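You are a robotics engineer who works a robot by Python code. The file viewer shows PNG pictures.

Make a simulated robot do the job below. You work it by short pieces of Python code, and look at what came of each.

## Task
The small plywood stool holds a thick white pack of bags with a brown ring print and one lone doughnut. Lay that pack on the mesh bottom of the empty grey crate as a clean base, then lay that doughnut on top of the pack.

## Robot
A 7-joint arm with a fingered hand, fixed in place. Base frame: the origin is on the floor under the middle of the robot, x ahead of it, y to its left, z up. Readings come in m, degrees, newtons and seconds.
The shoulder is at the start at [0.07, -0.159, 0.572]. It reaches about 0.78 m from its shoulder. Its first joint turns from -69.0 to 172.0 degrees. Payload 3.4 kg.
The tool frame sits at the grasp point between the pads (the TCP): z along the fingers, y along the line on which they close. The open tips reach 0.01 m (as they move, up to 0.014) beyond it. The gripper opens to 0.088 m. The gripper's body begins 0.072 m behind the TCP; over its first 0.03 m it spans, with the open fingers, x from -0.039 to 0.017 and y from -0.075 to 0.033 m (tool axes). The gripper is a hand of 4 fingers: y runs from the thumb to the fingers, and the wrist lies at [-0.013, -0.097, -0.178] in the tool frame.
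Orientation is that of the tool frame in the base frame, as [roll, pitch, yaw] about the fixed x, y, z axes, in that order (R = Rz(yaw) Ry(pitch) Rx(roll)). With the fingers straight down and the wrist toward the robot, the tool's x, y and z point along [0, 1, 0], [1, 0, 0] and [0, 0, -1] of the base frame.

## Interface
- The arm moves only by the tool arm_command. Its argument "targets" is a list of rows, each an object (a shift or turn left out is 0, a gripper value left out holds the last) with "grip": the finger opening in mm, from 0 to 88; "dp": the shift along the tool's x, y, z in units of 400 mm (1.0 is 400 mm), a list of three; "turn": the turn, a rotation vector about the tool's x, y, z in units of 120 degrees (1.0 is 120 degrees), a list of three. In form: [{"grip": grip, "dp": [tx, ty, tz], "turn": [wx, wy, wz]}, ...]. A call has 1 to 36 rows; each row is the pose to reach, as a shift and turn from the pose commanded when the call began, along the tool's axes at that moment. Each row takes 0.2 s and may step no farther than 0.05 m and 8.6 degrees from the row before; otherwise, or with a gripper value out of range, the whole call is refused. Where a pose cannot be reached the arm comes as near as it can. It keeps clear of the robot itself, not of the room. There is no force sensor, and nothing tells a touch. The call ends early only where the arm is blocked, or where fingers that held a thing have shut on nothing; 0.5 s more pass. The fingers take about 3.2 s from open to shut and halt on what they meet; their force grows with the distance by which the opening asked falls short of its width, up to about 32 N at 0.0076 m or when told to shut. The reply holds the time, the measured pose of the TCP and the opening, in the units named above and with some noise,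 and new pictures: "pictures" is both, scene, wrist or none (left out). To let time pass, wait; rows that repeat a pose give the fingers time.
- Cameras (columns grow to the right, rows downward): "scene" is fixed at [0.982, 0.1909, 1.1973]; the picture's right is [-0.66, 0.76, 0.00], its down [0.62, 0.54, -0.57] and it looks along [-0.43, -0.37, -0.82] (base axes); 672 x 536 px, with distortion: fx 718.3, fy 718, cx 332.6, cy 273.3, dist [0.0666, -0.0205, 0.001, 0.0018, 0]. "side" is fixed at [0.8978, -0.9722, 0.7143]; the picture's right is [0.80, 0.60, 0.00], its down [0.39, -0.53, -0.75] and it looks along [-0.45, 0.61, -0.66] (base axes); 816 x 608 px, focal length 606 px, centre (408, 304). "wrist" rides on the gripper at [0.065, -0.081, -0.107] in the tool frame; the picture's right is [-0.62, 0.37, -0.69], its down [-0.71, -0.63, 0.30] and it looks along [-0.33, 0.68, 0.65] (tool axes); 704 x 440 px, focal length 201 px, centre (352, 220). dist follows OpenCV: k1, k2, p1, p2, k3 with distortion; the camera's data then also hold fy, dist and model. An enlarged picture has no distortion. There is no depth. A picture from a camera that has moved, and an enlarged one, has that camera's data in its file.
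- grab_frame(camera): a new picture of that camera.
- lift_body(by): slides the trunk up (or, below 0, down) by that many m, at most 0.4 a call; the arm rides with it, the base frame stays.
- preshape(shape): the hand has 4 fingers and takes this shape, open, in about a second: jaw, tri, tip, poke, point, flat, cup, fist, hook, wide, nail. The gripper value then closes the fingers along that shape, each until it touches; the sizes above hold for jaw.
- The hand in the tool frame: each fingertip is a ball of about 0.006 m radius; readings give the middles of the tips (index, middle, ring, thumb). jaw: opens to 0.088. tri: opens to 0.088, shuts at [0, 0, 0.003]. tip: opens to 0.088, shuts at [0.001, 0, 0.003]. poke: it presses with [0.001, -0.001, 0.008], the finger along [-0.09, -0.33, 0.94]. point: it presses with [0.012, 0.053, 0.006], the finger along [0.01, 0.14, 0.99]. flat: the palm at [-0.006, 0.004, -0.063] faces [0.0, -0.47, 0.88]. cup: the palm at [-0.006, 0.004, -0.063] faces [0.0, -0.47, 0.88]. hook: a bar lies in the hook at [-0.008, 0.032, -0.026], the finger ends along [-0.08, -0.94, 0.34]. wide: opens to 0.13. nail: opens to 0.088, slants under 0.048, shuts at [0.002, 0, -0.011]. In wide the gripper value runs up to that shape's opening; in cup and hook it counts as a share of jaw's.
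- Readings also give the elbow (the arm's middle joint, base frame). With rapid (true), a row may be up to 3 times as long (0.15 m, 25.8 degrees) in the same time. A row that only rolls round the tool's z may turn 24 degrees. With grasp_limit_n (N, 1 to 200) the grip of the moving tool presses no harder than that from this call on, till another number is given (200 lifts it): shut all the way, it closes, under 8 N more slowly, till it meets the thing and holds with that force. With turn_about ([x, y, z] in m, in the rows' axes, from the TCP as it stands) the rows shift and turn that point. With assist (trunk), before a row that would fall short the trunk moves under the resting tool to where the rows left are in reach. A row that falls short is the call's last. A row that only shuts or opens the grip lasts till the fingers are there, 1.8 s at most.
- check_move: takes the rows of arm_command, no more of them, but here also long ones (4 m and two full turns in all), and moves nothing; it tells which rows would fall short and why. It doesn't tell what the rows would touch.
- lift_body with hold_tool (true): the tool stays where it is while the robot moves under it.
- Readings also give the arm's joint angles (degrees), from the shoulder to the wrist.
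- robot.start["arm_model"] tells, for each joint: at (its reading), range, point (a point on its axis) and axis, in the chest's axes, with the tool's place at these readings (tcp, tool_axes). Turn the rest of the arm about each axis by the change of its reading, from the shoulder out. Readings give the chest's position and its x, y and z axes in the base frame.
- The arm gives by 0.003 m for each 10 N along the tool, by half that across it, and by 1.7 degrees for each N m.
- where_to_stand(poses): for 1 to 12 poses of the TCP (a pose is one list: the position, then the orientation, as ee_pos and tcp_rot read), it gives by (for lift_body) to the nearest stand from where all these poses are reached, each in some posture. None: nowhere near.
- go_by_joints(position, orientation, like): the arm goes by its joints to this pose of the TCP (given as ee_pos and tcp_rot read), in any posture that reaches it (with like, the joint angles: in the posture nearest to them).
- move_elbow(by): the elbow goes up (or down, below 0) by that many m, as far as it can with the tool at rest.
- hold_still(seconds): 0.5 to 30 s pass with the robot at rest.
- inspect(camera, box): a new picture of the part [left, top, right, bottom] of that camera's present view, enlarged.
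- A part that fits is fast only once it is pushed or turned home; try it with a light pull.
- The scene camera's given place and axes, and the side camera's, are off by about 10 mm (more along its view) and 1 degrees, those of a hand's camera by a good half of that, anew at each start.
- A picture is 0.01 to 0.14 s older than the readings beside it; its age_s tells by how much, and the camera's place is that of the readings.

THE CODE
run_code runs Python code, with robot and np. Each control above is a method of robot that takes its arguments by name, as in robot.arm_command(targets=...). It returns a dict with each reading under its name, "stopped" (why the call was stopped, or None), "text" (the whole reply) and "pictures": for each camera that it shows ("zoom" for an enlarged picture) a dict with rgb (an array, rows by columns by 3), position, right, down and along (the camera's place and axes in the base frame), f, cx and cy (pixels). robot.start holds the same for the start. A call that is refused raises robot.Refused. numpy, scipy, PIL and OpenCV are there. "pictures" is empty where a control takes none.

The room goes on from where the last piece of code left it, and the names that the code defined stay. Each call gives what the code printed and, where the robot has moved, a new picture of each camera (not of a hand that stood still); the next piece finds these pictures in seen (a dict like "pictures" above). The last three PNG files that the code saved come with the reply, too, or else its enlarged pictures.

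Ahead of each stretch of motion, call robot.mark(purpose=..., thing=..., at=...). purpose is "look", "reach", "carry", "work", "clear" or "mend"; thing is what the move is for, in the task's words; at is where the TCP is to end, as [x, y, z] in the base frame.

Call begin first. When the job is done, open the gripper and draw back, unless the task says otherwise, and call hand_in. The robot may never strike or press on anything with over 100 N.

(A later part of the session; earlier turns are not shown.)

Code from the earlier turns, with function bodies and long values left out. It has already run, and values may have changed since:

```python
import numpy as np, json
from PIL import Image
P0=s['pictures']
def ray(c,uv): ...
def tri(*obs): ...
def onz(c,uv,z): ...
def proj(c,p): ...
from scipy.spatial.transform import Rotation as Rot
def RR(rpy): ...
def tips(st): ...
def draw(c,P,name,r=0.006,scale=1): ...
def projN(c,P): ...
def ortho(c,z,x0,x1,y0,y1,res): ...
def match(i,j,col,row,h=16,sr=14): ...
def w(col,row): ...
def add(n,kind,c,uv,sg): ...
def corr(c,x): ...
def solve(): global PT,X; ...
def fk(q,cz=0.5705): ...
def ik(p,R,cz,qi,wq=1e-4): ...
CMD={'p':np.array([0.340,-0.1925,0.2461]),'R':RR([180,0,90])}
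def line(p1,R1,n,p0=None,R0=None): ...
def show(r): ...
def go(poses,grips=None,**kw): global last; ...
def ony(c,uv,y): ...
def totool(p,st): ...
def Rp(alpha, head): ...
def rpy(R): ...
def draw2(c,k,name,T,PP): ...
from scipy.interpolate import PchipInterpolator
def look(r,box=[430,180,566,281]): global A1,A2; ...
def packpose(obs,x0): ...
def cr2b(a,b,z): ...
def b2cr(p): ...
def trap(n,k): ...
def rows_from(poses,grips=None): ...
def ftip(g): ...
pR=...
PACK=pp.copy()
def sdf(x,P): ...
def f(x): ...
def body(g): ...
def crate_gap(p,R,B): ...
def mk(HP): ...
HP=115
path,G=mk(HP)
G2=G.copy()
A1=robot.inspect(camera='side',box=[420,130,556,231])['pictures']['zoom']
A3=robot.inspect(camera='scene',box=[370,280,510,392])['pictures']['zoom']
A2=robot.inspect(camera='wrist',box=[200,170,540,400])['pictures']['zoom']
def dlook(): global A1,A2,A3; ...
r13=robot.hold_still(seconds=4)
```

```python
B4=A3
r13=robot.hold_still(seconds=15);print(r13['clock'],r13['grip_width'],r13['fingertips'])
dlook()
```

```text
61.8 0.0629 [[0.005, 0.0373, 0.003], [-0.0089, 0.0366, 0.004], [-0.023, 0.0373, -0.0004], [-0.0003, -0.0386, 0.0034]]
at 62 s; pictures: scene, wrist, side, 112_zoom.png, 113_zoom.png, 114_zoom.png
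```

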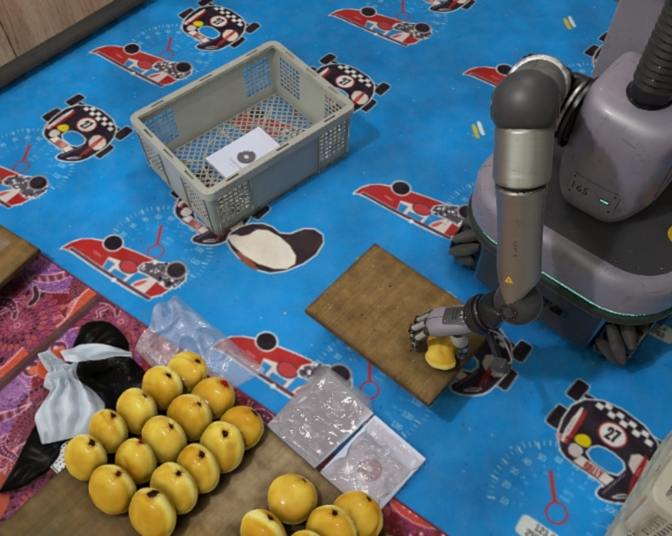

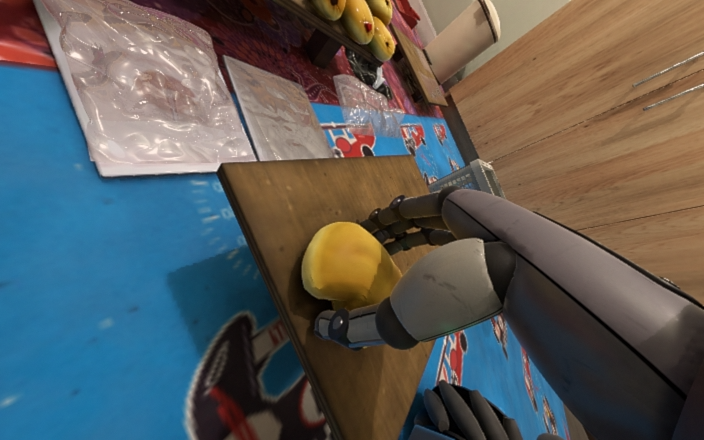

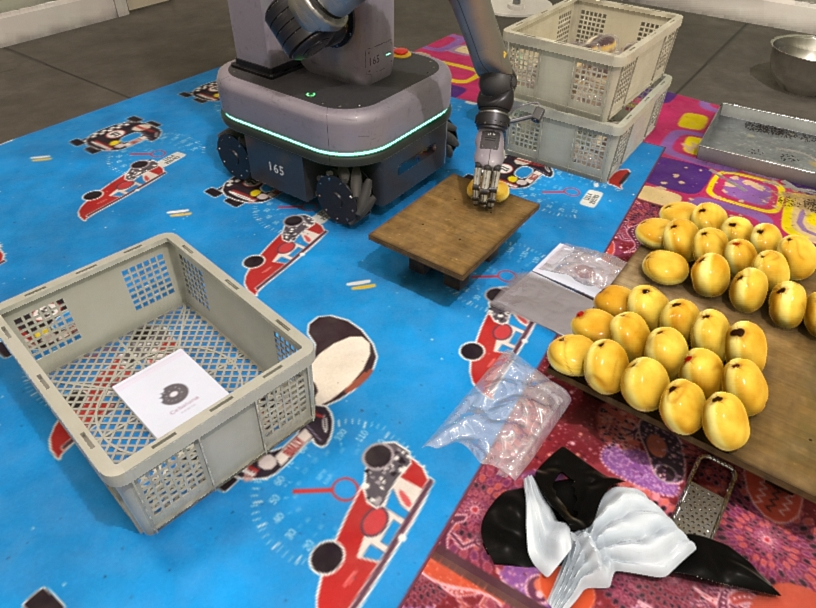

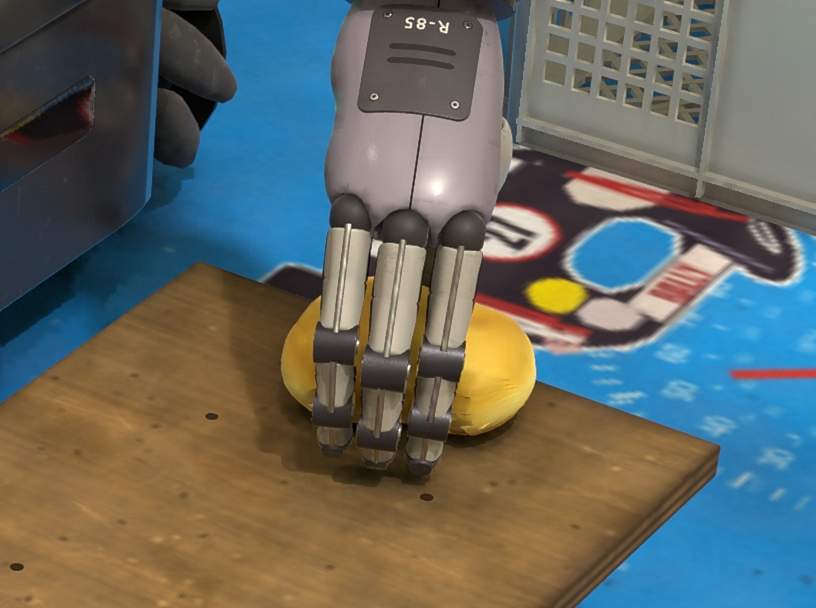

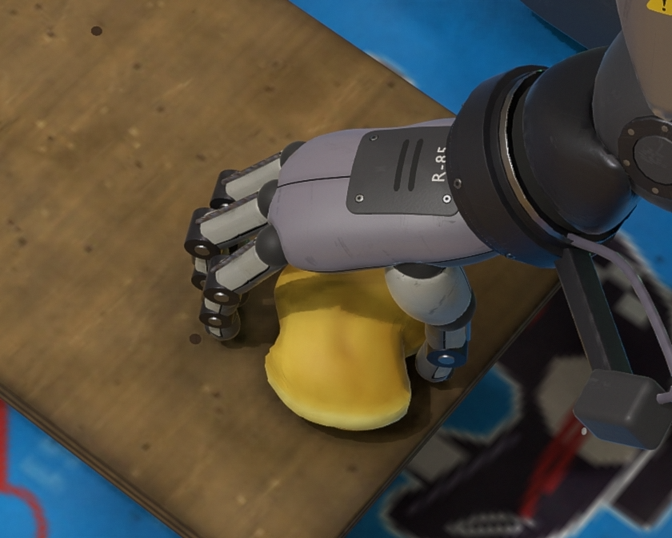

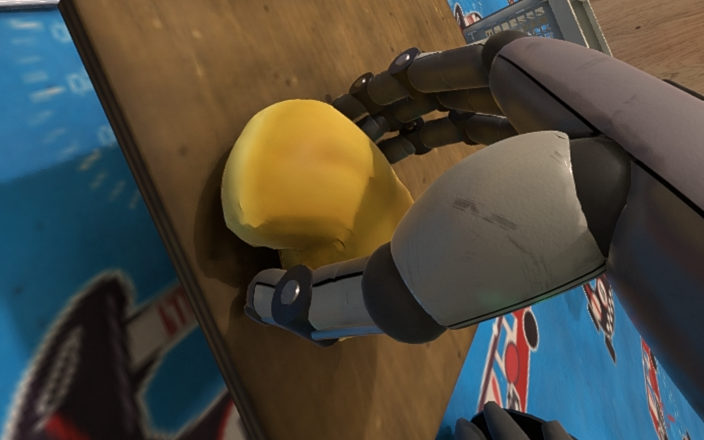

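```python
R=CMD['R'];G3=G2+R@np.array([0,-0.004,0]);G3[2]=0.1145
robot.mark(purpose='mend',thing='lone doughnut',at=G3.round(3).tolist())
r14=go([((G2+G3)/2,R),(G3,R),(G3,R)],[57,52,34],grasp_limit_n=3)
dlook()
```

```text
clock: 64.2
ee_pos: [0.4314, -0.0517, 0.1149]
tcp_rot: [180.0, 0.2, 24.8]
grip_width: 0.0342
shape: wide
fingertips: [[0.0054, 0.0208, 0.0033], [-0.0092, 0.022, 0.0023], [-0.0229, 0.0182, 0.0001], [0.0009, -0.0249, 0.0024]]
joint angles: [132.8, -12.8, 28.2, 110.5, -69.6, -54.1, 153.0]
elbow: [0.2864, -0.0837, 0.5466]
joints allow a turn about the tool's z of: [80.0, -250.0]
trunk travel left (down, up): [-0.004, 0.836]
chest position: [0.0002, 0.0, 0.3808]
chest axes: [[1.0, 0.0, -0.0006], [0.0, 1.0, 0.0004], [0.0006, -0.0004, 1.0]]
tips [[0.445, -0.0683, 0.1116], [0.4323, -0.0755, 0.1126], [0.4182, -0.0778, 0.1149], [0.4218, -0.0287, 0.1125]]
at 64 s; pictures: scene, wrist, side, 117_zoom.png, 118_zoom.png, 119_zoom.png
```

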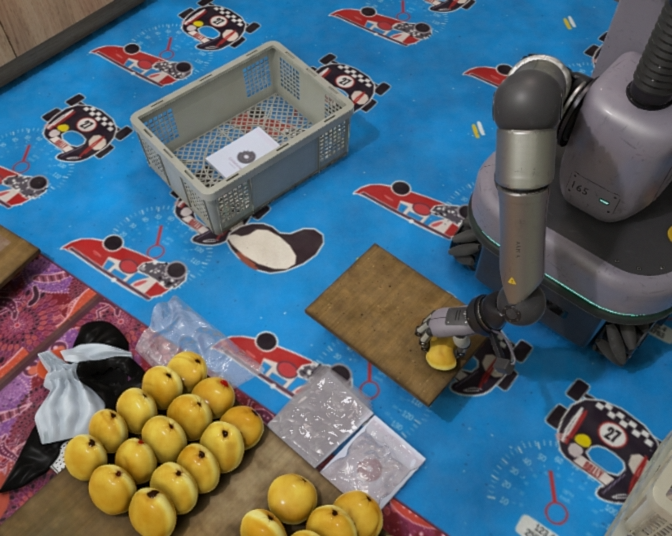

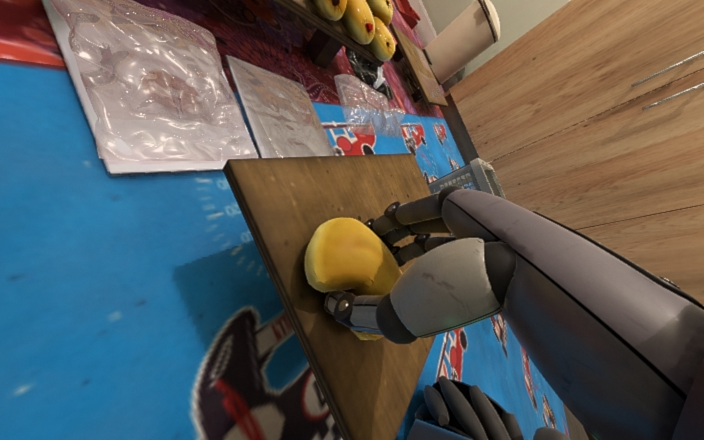

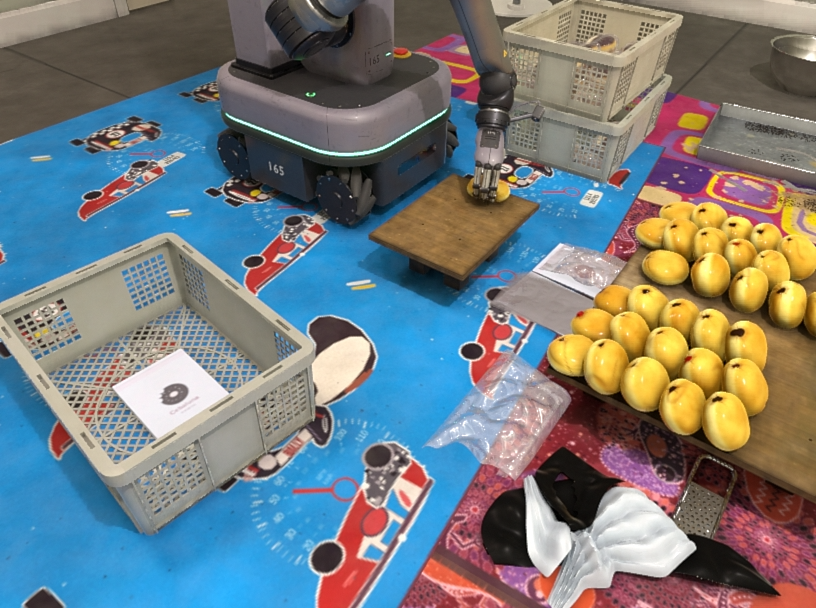

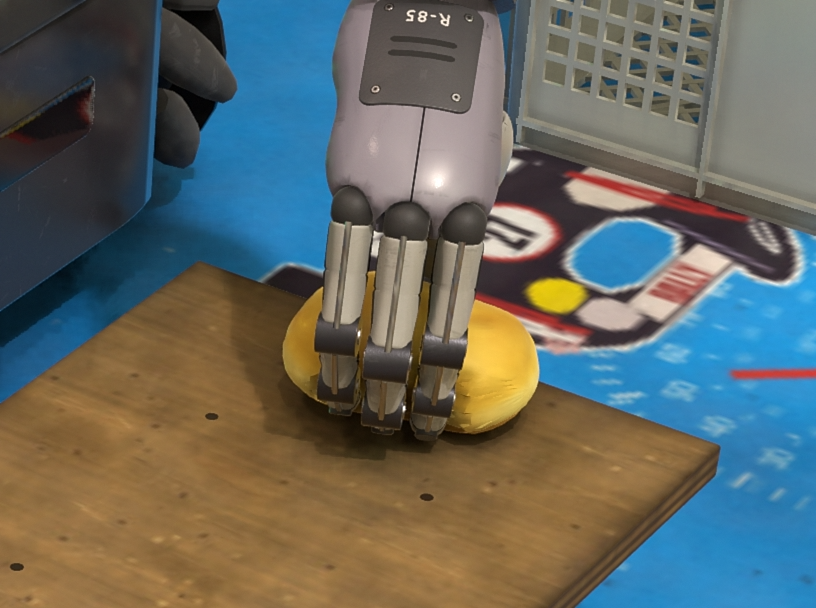

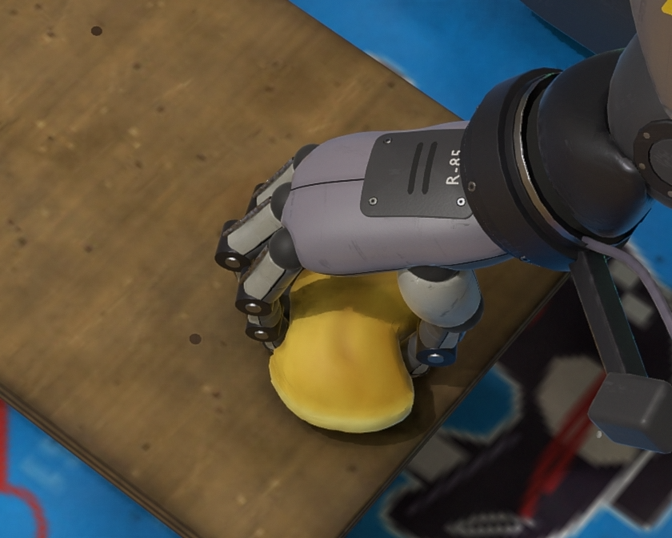

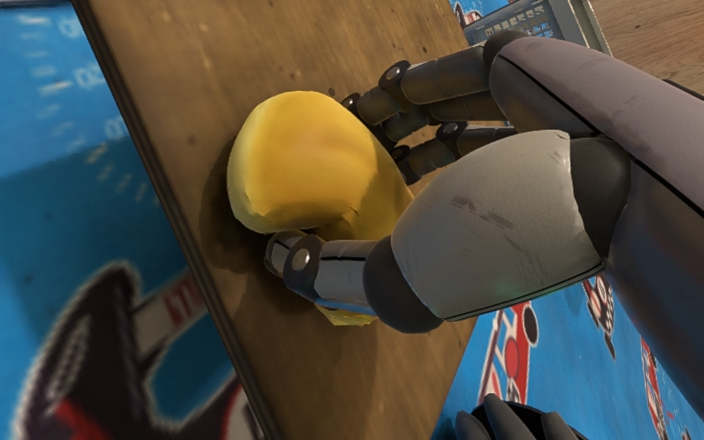

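```python
C2=A2
robot.mark(purpose='carry',thing='lone doughnut',at=[0.272,-0.697,0.032])
r15=go(line(G3+np.array([0,-0.004,0.025]),R,5))
dlook()
```

```text
clock: 65.6
ee_pos: [0.4314, -0.0576, 0.14]
tcp_rot: [180.0, 0.1, 24.8]
grip_width: 0.0318
shape: wide
fingertips: [[0.0049, 0.0201, 0.0034], [-0.0081, 0.0201, 0.0032], [-0.0227, 0.016, 0.0011], [0.0004, -0.0258, 0.003]]
joint angles: [137.1, -10.5, 29.4, 112.4, -67.6, -55.4, 149.9]
elbow: [0.2741, -0.0928, 0.5645]
joints allow a turn about the tool's z of: [90.0, -250.0]
trunk travel left (down, up): [-0.004, 0.836]
chest position: [0.0002, 0.0, 0.3808]
chest axes: [[1.0, 0.0, -0.0006], [0.0, 1.0, 0.0005], [0.0006, -0.0005, 1.0]]
tips [[0.4443, -0.0738, 0.1366], [0.4325, -0.0792, 0.1368], [0.4175, -0.0816, 0.1389], [0.4209, -0.034, 0.137]]
at 66 s; pictures: scene, wrist, side, 122_zoom.png, 123_zoom.png, 124_zoom.png
```

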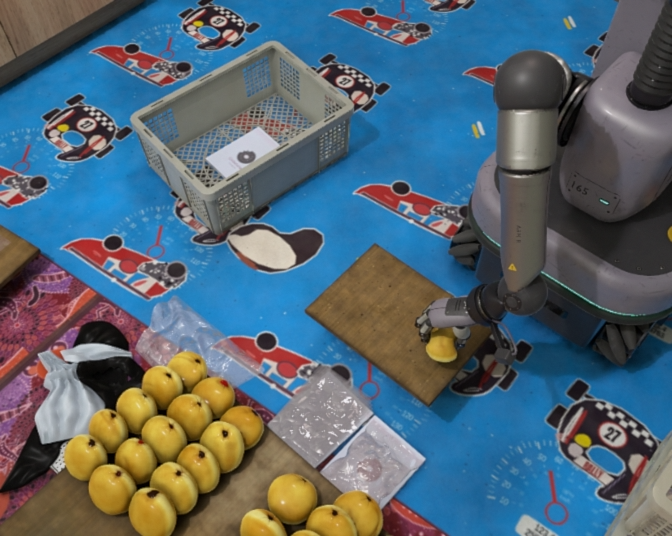

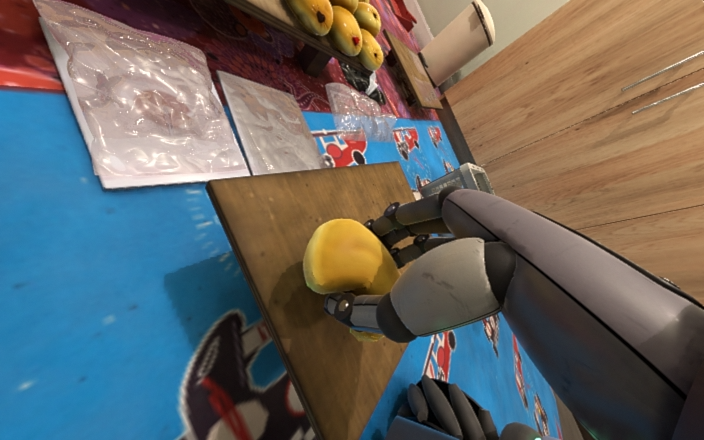

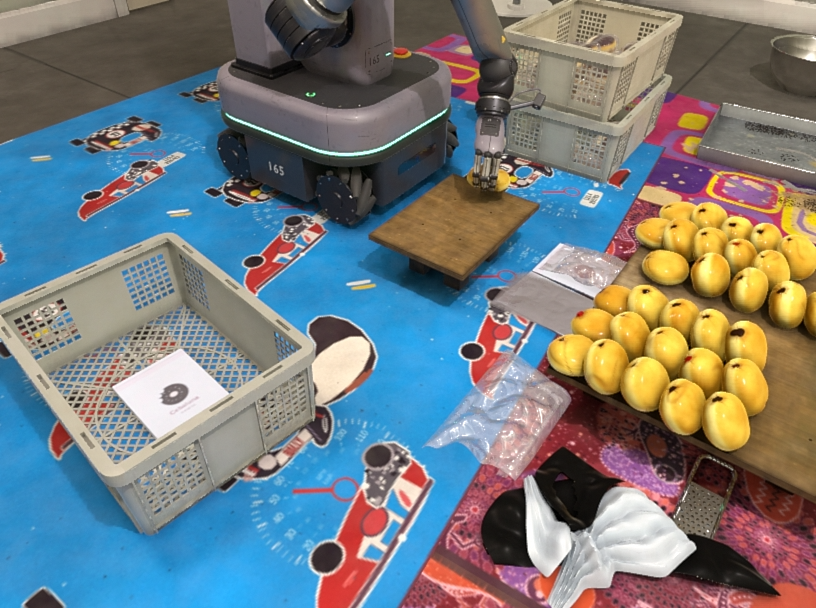

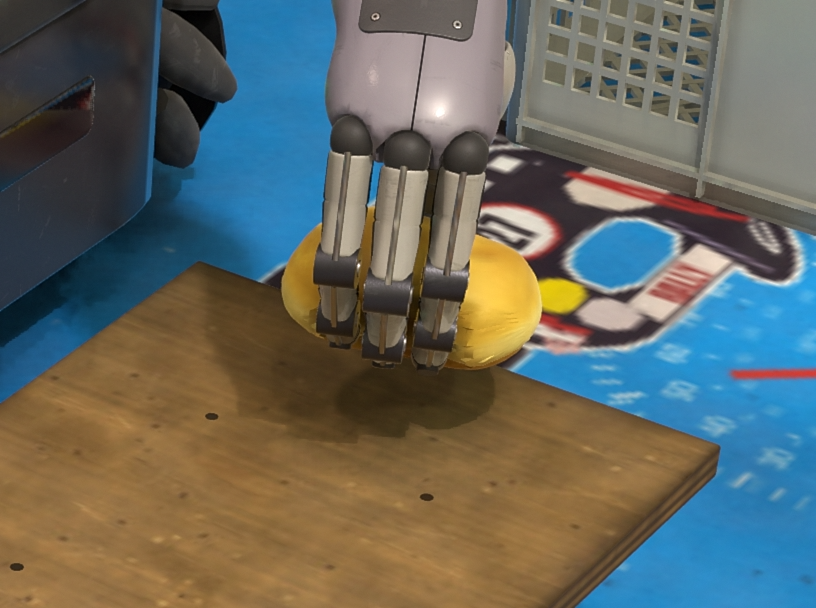

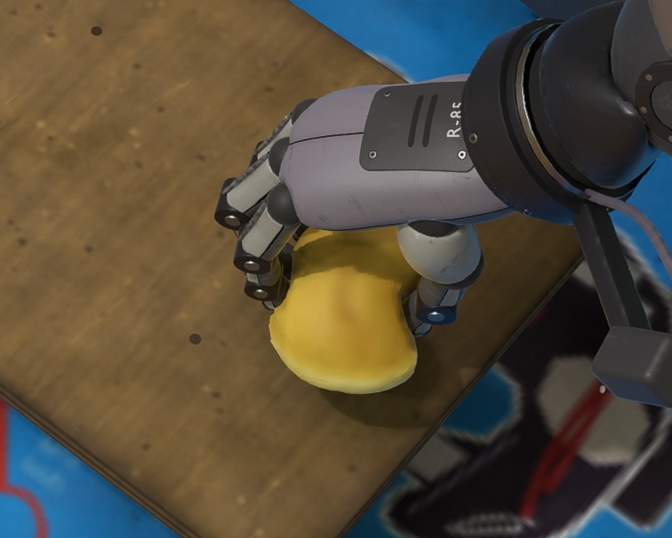

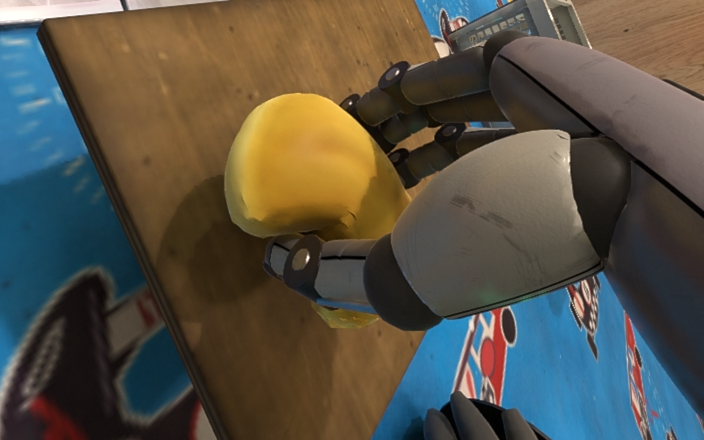

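```python
HF=58;RF=Rp(90,HF);TG=PACK+RF@np.array([0.004,0.004,0]);TG[2]=0.0325;print(TG)
way=np.array([[*CMD['p'],HP],[0.431,-0.12,0.172,110],[0.41,-0.29,0.20,95],[0.355,-0.47,0.212,78],[0.297,-0.625,0.205,64],[TG[0]+0.003,TG[1]+0.006,0.14,58.5],[TG[0],TG[1],0.055,HF]])
t2=np.array([0,2.6,7.4,12.4,17,20.6,24.]);sp=PchipInterpolator(t2/t2[-1],way)
path=[];q=np.array(r15['joint angles']);B=body(34)+[((-.004+dx,-.004+dy,-.003),.02) for dx in(-.022,.022) for dy in(-.012,.012)];gm=9;pv=CMD['p']
for t in trap(31,5):
    v=sp(min(t,1));R=Rp(90,v[3]);path.append((v[:3],R));q,e=ik(v[:3],R,0.381,q);g=crate_gap(v[:3],R,B);gm=min(g,gm)
    print(v.round(3),q.round(0),round(e,4),round(g,3),round(np.linalg.norm(v[:3]-pv),3));pv=v[:3]
print('final gap',crate_gap(TG,RF,body(70)))
c=robot.check_move(targets=rows_from(path+[(TG,RF)]));print(c['text'])
if 'every row is in reach' in c['text'] and gm>0.02:
    robot.mark(purpose='carry',thing='lone doughnut',at=TG.round(3).tolist())
    r16=go(path)
    A1=robot.inspect(camera='side',box=[40,220,340,445])['pictures']['zoom']
    A3=robot.inspect(camera='scene',box=[165,70,325,198])['pictures']['zoom']
    A2=robot.inspect(camera='wrist',box=[200,170,540,400])['pictures']['zoom']
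```

```text
[ 0.2709 -0.7009  0.0325]
[  0.432  -0.058   0.14  114.955] [137. -10.  29. 113. -68. -55. 150.] 0.0 0.472 0.001
[  0.432  -0.062   0.143 114.648] [138. -10.  29. 113. -68. -55. 150.] 0.0 0.468 0.005
[  0.432  -0.072   0.15  113.885] [139.  -8.  28. 114. -68. -55. 149.] 0.0 0.459 0.012
[  0.431  -0.089   0.159 112.546] [141.  -6.  27. 116. -68. -55. 148.] 0.0 0.443 0.019
[  0.431  -0.112   0.169 110.667] [143.  -3.  25. 118. -68. -55. 147.] 0.0 0.421 0.025
[  0.43   -0.139   0.177 108.418] [145.   0.  21. 120. -69. -54. 146.] 0.0 0.395 0.028
[  0.428  -0.17    0.184 105.756] [147.   3.  18. 122. -70. -54. 144.] 0.0 0.366 0.032
[  0.424  -0.203   0.189 102.804] [149.   7.  13. 123. -71. -53. 143.] 0.0 0.334 0.034
[ 0.419 -0.238  0.194 99.698] [151.  10.   8. 124. -72. -52. 141.] 0.0 0.301 0.036
[ 0.413 -0.273  0.198 96.575] [153.  13.   2. 124. -73. -52. 139.] 0.0 0.268 0.035
[ 0.407 -0.306  0.202 93.53 ] [155.  16.  -3. 123. -74. -51. 137.] 0.0 0.236 0.034
[ 0.399 -0.339  0.205 90.397] [156.  18.  -8. 122. -75. -51. 135.] 0.0 0.205 0.035
[ 0.388 -0.373  0.208 87.195] [158.  21. -13. 121. -76. -50. 133.] 0.0 0.174 0.035
[ 0.377 -0.407  0.21  83.986] [160.  23. -18. 119. -76. -50. 130.] 0.0 0.144 0.035
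[ 0.366 -0.44   0.211 80.834] [161.  26. -23. 117. -77. -49. 127.] 0.0 0.115 0.035
[ 0.354 -0.472  0.212 77.802] [162.  29. -27. 113. -76. -49. 124.] 0.0 0.088 0.034
[ 0.342 -0.505  0.212 74.731] [162.  31. -31. 109. -76. -49. 121.] 0.0 0.063 0.035
[ 0.33  -0.539  0.211 71.606] [162.  35. -35. 104. -75. -49. 118.] 0.0 0.049 0.036
[ 0.317 -0.572  0.209 68.621] [162.  38. -38.  98. -74. -50. 114.] 0.0 0.046 0.035
[ 0.305 -0.602  0.207 65.97 ] [162.  42. -39.  92. -73. -51. 111.] 0.0 0.044 0.032
[ 0.296 -0.627  0.205 63.845] [161.  45. -40.  87. -72. -52. 108.] 0.0 0.048 0.027
[ 0.289 -0.65   0.195 61.969] [160.  49. -40.  81. -71. -52. 105.] 0.0 0.054 0.026
[ 0.281 -0.672  0.178 60.258] [156.  54. -38.  74. -71. -52. 104.] 0.0 0.062 0.029
[ 0.276 -0.689  0.157 58.997] [151.  58. -35.  68. -71. -52. 103.] 0.0 0.072 0.027
[ 0.274 -0.695  0.136 58.456] [146.  61. -31.  65. -72. -52. 103.] 0.0 0.078 0.022
[ 0.272 -0.698  0.116 58.244] [141.  63. -27.  63. -73. -50. 104.] 0.0 0.073 0.021
[ 0.271 -0.7    0.093 58.096] [134.  65. -22.  60. -73. -49. 105.] 0.0 0.057 0.022
[ 0.271 -0.701  0.074 58.024] [127.  67. -17.  58. -73. -48. 105.] 0.0 0.045 0.019
[ 0.271 -0.701  0.061 58.003] [122.  67. -13.  56. -72. -47. 105.] 0.0 0.039 0.013
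[ 0.271 -0.701  0.056 58.   ] [119.  67. -11.  55. -72. -47. 105.] 0.0 0.036 0.006
[ 0.271 -0.701  0.055 58.   ] [119.  67. -11.  55. -72. -47. 105.] 0.0 0.036 0.001
final gap 0.025091948536246675
every row is in reach
fingertips at the last pose, as now bent (base frame): [[0.264, -0.72, 0.029], [0.252, -0.712, 0.029], [0.242, -0.701, 0.031], [0.284, -0.678, 0.029]]
clock: 72.4
ee_pos: [0.2707, -0.6987, 0.0551]
tcp_rot: [-179.8, 0.0, -32.2]
grip_width: 0.0317
shape: wide
fingertips: [[0.0049, 0.0201, 0.0034], [-0.0081, 0.0201, 0.0032], [-0.0227, 0.016, 0.0011], [0.0004, -0.0258, 0.003]]
joint angles: [116.6, 61.9, -18.8, 55.5, -60.2, -42.1, 102.9]
elbow: [0.1922, -0.4073, 0.4136]
joints allow a turn about the tool's z of: [20.0, -50.0]
trunk travel left (down, up): [-0.004, 0.836]
chest position: [0.0004, -0.0014, 0.3835]
chest axes: [[1.0, 0.0, -0.0002], [0.0, 1.0, 0.0022], [0.0002, -0.0022, 1.0]]
tips [[0.2641, -0.7183, 0.0516], [0.2531, -0.7114, 0.0518], [0.243, -0.7001, 0.0539], [0.2848, -0.6771, 0.0522]]
at 72 s; pictures: scene, wrist, side, 128_zoom.png, 129_zoom.png, 130_zoom.png
```

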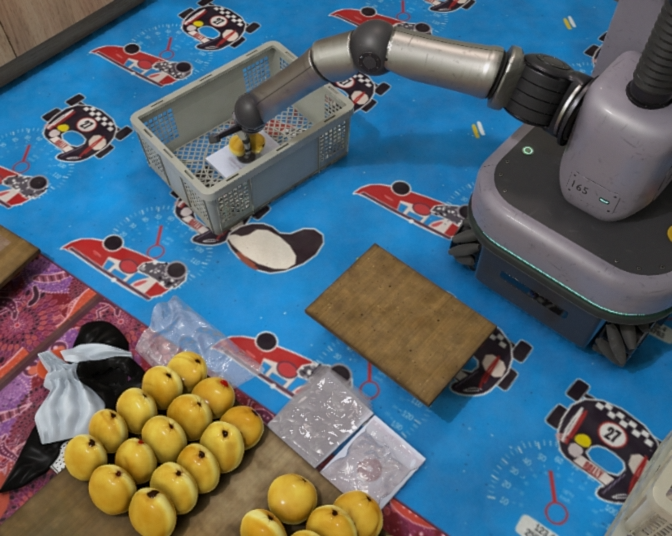

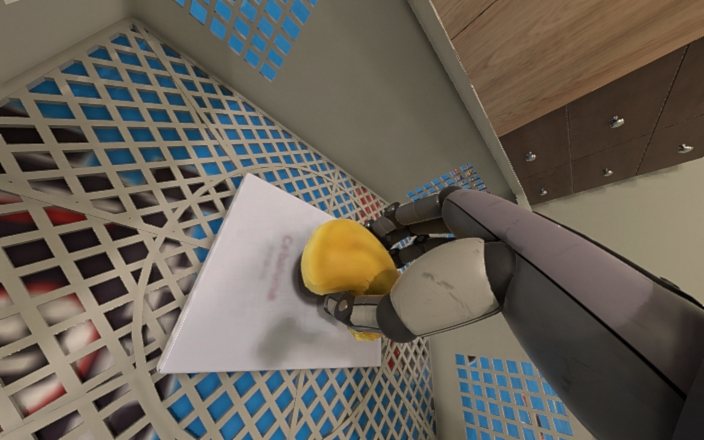

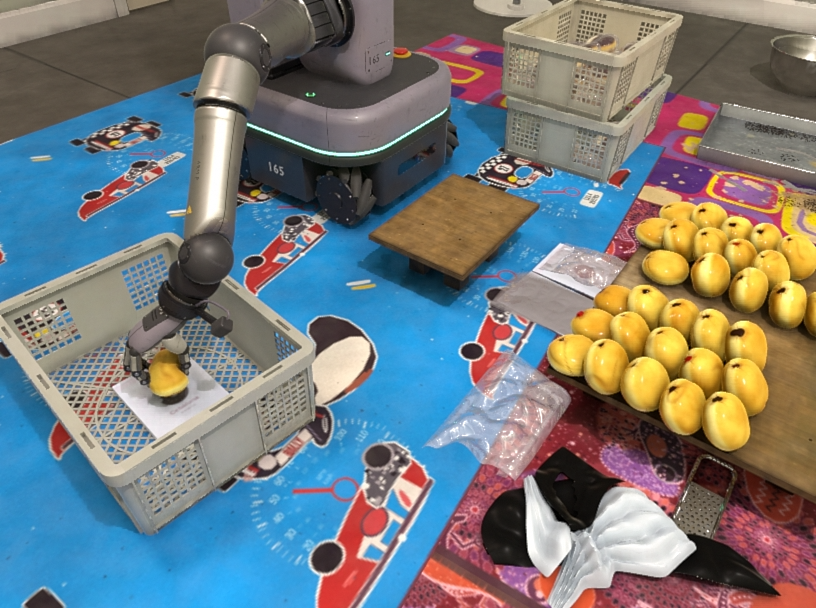

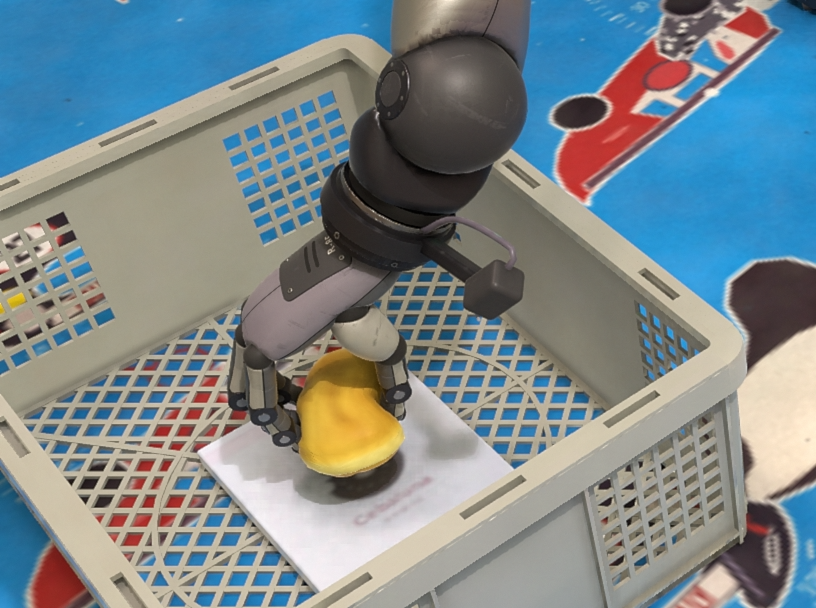

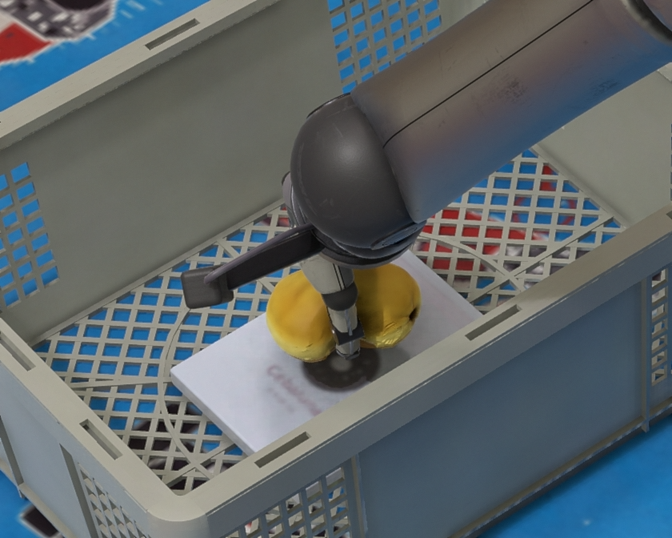

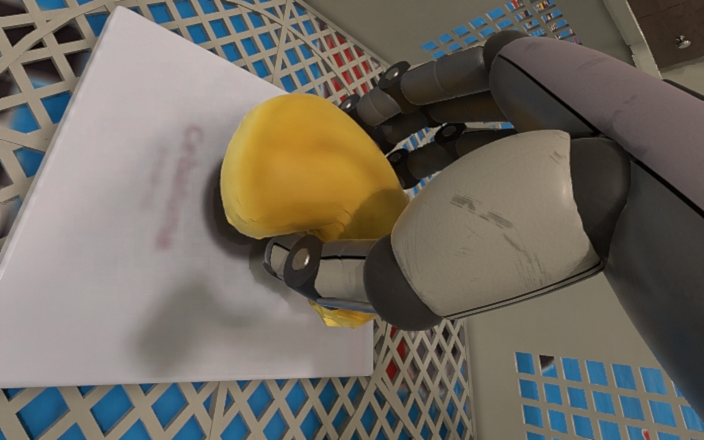

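```python
W=seen['wrist']
p2,R2=packpose([('A','wrist',W,(163,371),1),('B','wrist',W,(247,174),1),('D','wrist',A2,(371,372),2),('C','side',A1,(199,452),3),('B','scene',A3,(172,369),3)],np.r_[PACK,Rot.from_matrix(pR).as_rotvec()]);print(p2,rpy(R2))
if abs(p2[2]-0.0105)<0.003:
    TG[2]=p2[2]+0.006+0.0158
    r17=go(line(TG,RF,6))
    robot.mark(purpose='clear',thing='lone doughnut',at=TG.round(3).tolist())
    r18=go([(TG,RF)],[78])
    A1=robot.inspect(camera='side',box=[80,300,260,435])['pictures']['zoom']
    A3=robot.inspect(camera='scene',box=[190,105,302,195])['pictures']['zoom']
    A2=robot.inspect(camera='wrist',box=[200,170,540,400])['pictures']['zoom']
```

```text
res [-0.6  0.2  1.4  0.5  0.1 -0.6 -0.8  0.2 -0.8  1. ]
[ 0.2682 -0.6962  0.0075] [  1.0519  -0.7622 172.5368]
clock: 74.0
ee_pos: [0.2695, -0.7006, 0.0291]
tcp_rot: [-179.9, 0.0, -32.2]
grip_width: 0.0317
shape: wide
fingertips: [[0.0049, 0.0201, 0.0034], [-0.0081, 0.0201, 0.0032], [-0.0227, 0.016, 0.0011], [0.0004, -0.0258, 0.003]]
joint angles: [105.8, 62.3, -11.4, 50.8, -57.8, -40.8, 102.4]
elbow: [0.1987, -0.4098, 0.3897]
joints allow a turn about the tool's z of: [20.0, -50.0]
trunk travel left (down, up): [-0.004, 0.836]
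chest position: [0.0004, -0.0014, 0.3835]
chest axes: [[1.0, 0.0, -0.0002], [0.0, 1.0, 0.0021], [0.0002, -0.0021, 1.0]]
tips [[0.2629, -0.7202, 0.0257], [0.2519, -0.7133, 0.0259], [0.2418, -0.702, 0.028], [0.2836, -0.679, 0.0261]]
clock: 74.8
ee_pos: [0.2694, -0.7005, 0.0287]
tcp_rot: [-179.8, 0.0, -32.2]
grip_width: 0.0789
shape: wide
fingertips: [[0.0051, 0.0447, 0.0042], [-0.0094, 0.0448, 0.0029], [-0.0236, 0.044, 0.0006], [-0.0002, -0.0454, 0.004]]
joint angles: [105.7, 62.4, -11.3, 50.8, -57.8, -40.8, 102.4]
elbow: [0.1987, -0.4098, 0.3897]
joints allow a turn about the tool's z of: [20.0, -50.0]
trunk travel left (down, up): [-0.004, 0.836]
chest position: [0.0004, -0.0014, 0.3835]
chest axes: [[1.0, 0.0, -0.0002], [0.0, 1.0, 0.0022], [0.0002, -0.0022, 1.0]]
tips [[0.2499, -0.741, 0.0243], [0.2376, -0.7334, 0.0256], [0.226, -0.7252, 0.0279], [0.2934, -0.662, 0.0249]]
at 75 s; pictures: scene, wrist, side, 134_zoom.png, 135_zoom.png, 136_zoom.png
```

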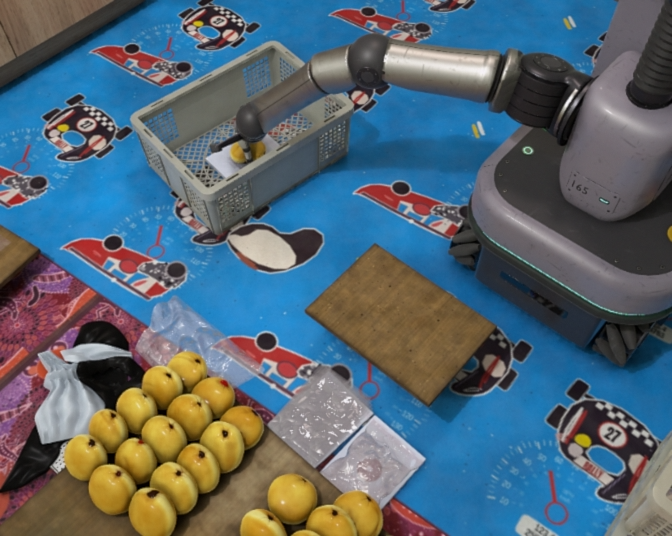

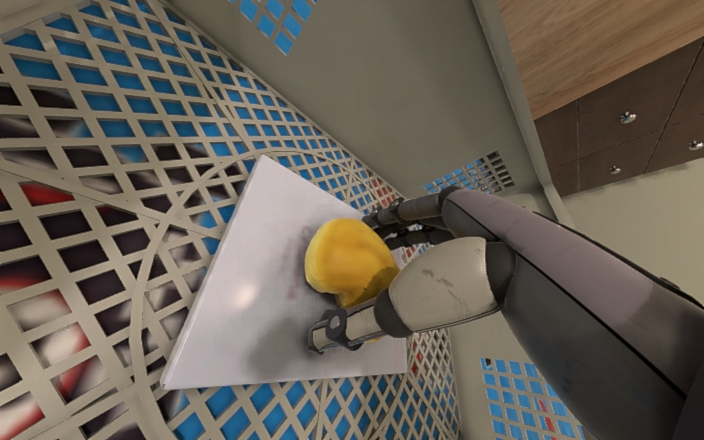

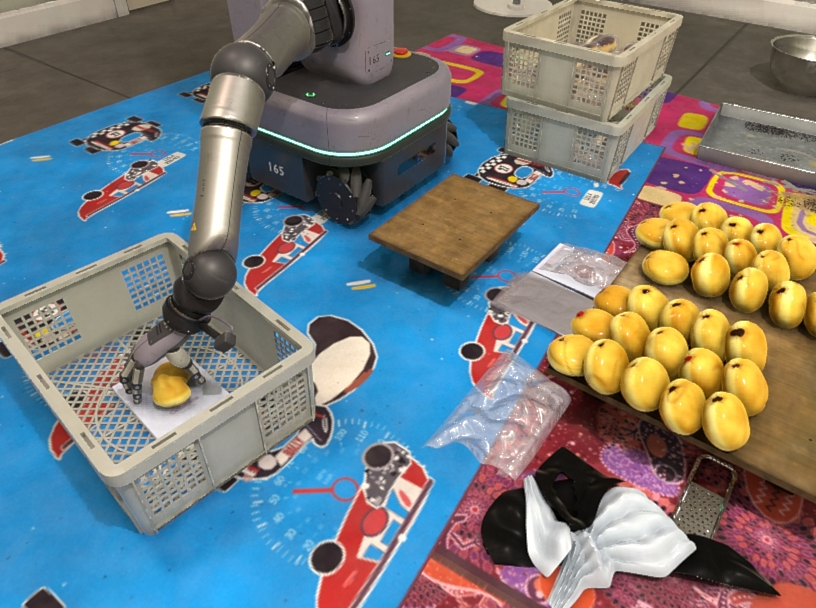

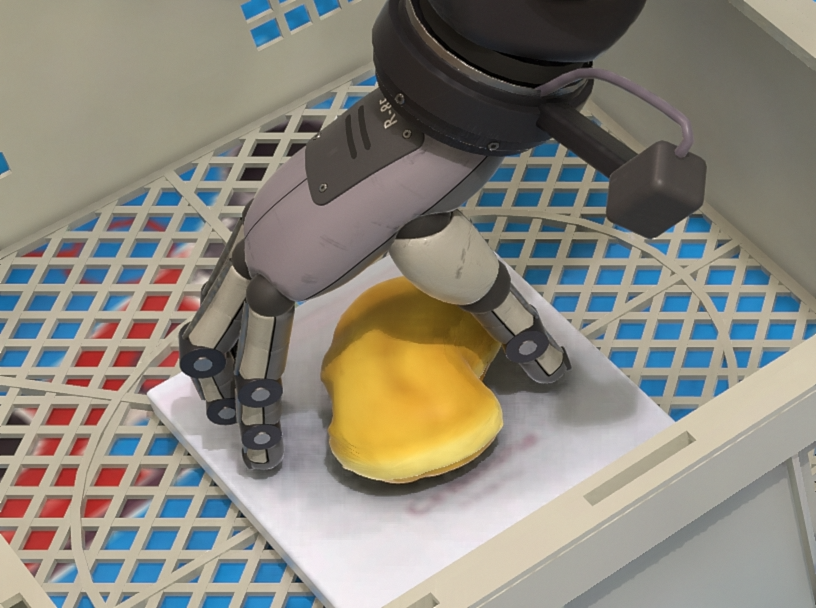

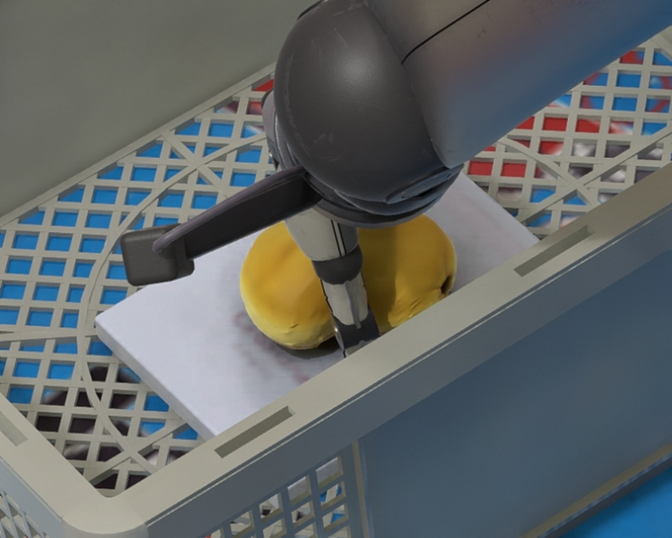

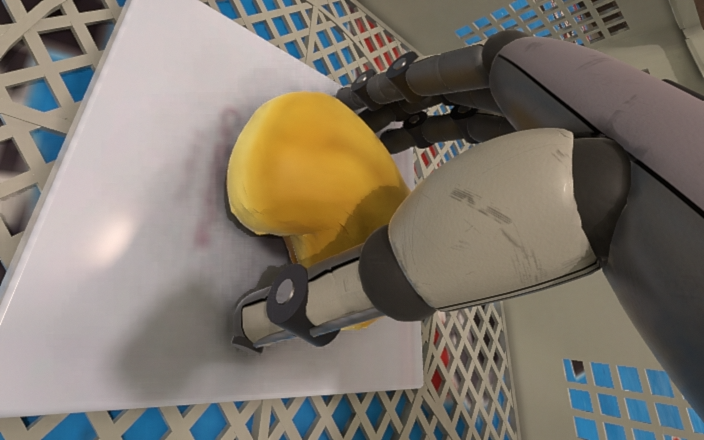

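```python
UP=np.array([TG[0],TG[1]+0.025,0.25])
path=line(UP,RF,12)
c=robot.check_move(targets=rows_from(path));print(c['text'],min(crate_gap(p,R,body(80)) for p,R in path))
if 'every row is in reach' in c['text']:
    robot.mark(purpose='clear',thing='lone doughnut',at=UP.round(3).tolist())
    r19=go(path)
    A1=robot.inspect(camera='side',box=[30,270,290,465])['pictures']['zoom']
    A3=robot.inspect(camera='scene',box=[175,80,315,192])['pictures']['zoom']
    Image.fromarray(A1['rgb']).save('a.png');Image.fromarray(A3['rgb']).save('b.png')
    F=robot.grab_frame(camera='side')['pictures']['side']
    Image.fromarray(np.clip(np.abs(F['rgb'].astype(int)-P0['side']['rgb'].astype(int))*2,0,255).astype(np.uint8)).save('c.png')
```

```text
every row is in reach
fingertips at the last pose, as now bent (base frame): [[0.251, -0.716, 0.246], [0.239, -0.709, 0.247], [0.227, -0.701, 0.249], [0.294, -0.637, 0.247]] 0.02542918653426264
clock: 77.7
ee_pos: [0.2714, -0.6749, 0.2506]
tcp_rot: [-179.8, 0.0, -32.2]
grip_width: 0.0787
shape: wide
fingertips: [[0.0051, 0.0447, 0.0042], [-0.0094, 0.0448, 0.0029], [-0.0222, 0.0451, 0.001], [0.0004, -0.0462, 0.003]]
joint angles: [154.8, 40.7, -49.1, 73.6, -48.4, -51.1, 90.1]
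elbow: [0.1712, -0.3574, 0.5505]
joints allow a turn about the tool's z of: [50.0, -40.0]
trunk travel left (down, up): [-0.004, 0.836]
chest position: [0.0002, -0.0002, 0.3805]
chest axes: [[1.0, 0.0, -0.0001], [0.0, 1.0, 0.002], [0.0001, -0.002, 1.0]]
tips [[0.2519, -0.7154, 0.2462], [0.2396, -0.7078, 0.2475], [0.2286, -0.7012, 0.2494], [0.2964, -0.636, 0.2478]]
at 78 s; pictures: scene, wrist, side, a.png, b.png, c.png
```

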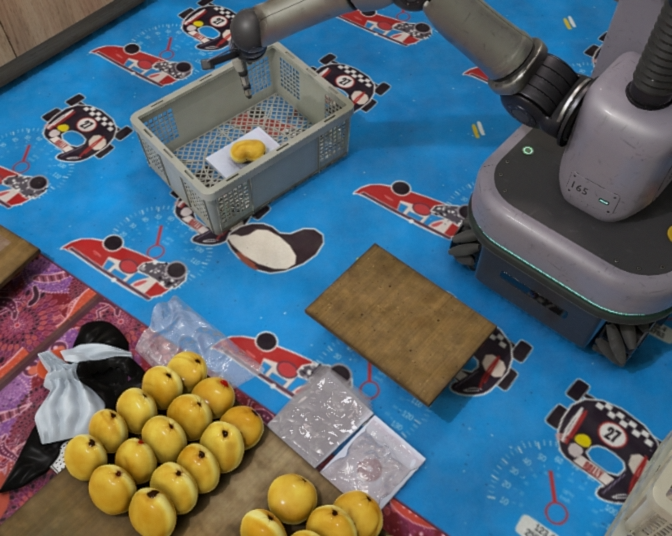

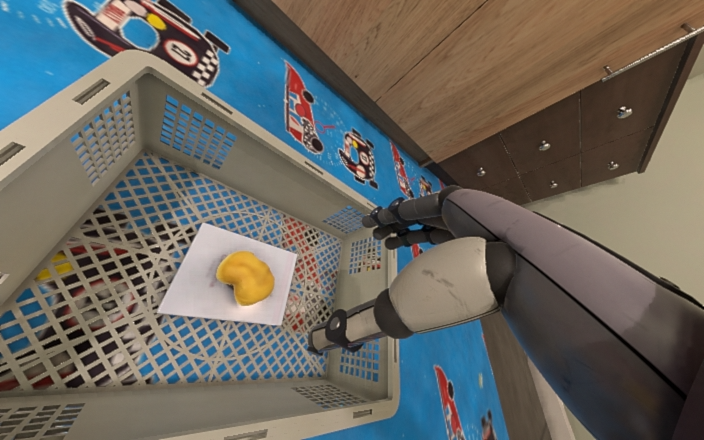

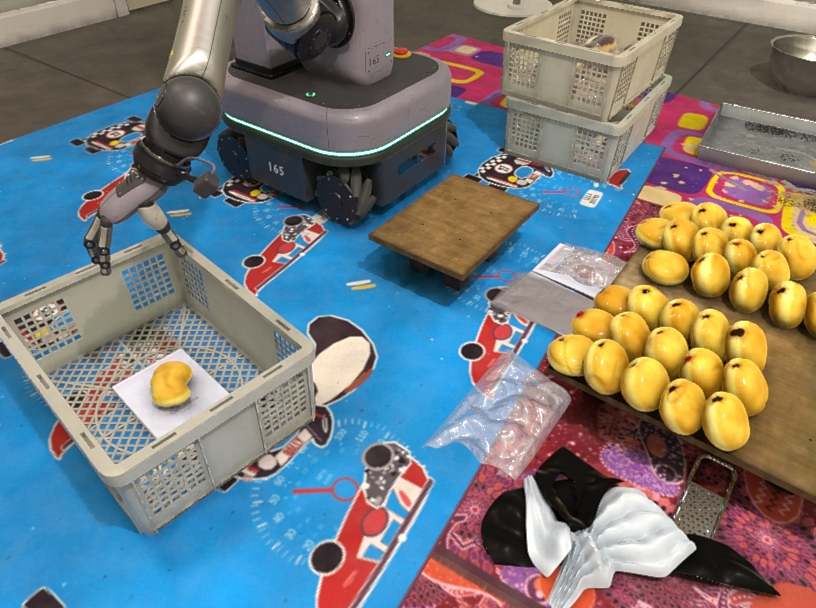

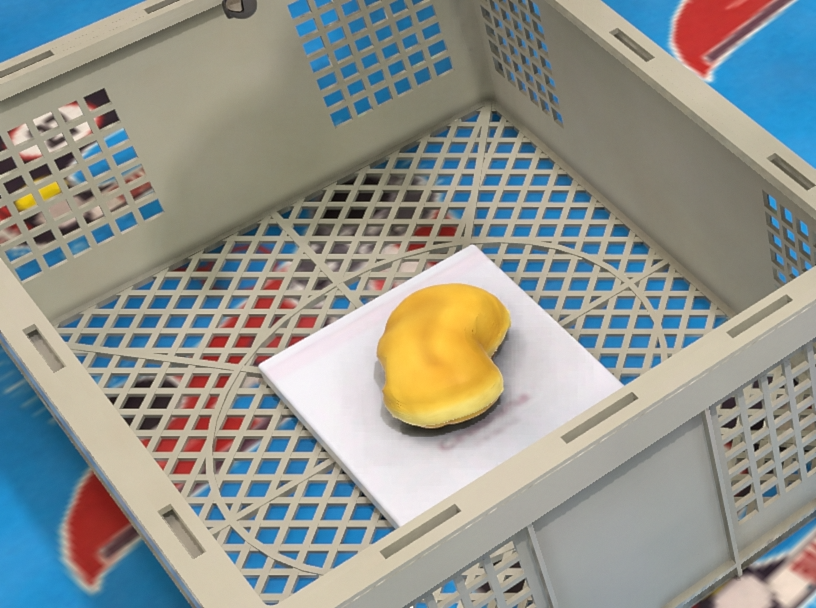

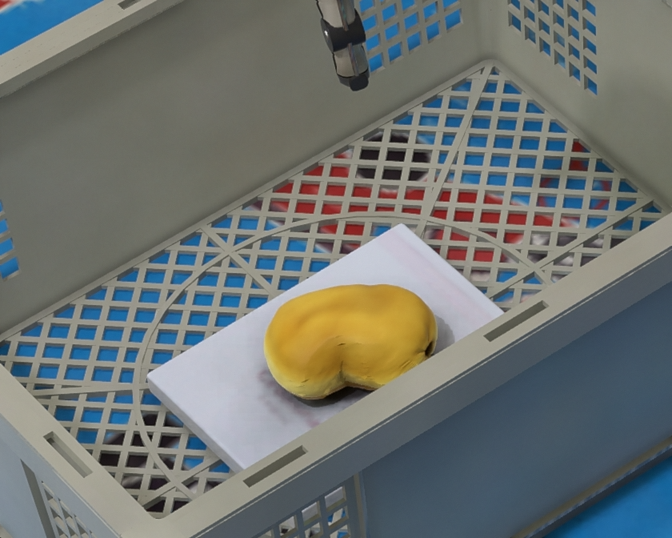

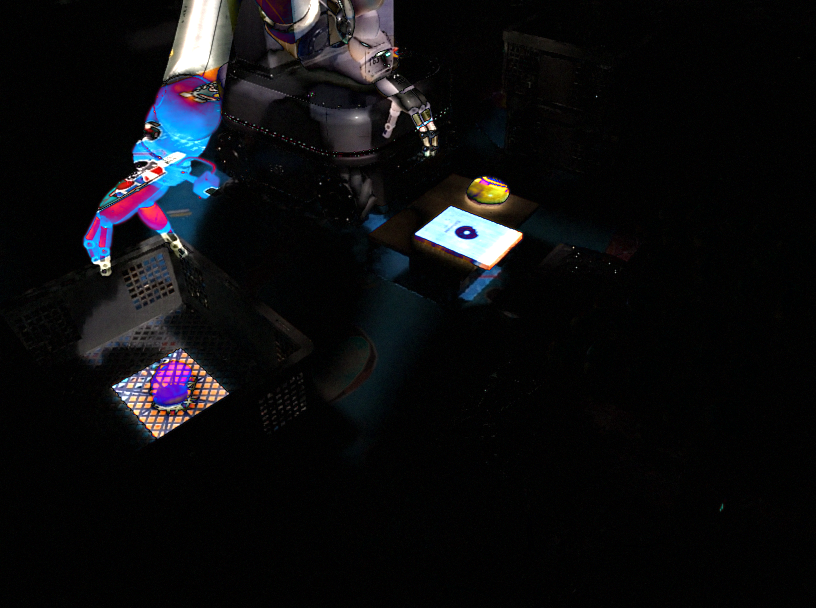

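Request:
hand_in()

```text
Handed in.
```

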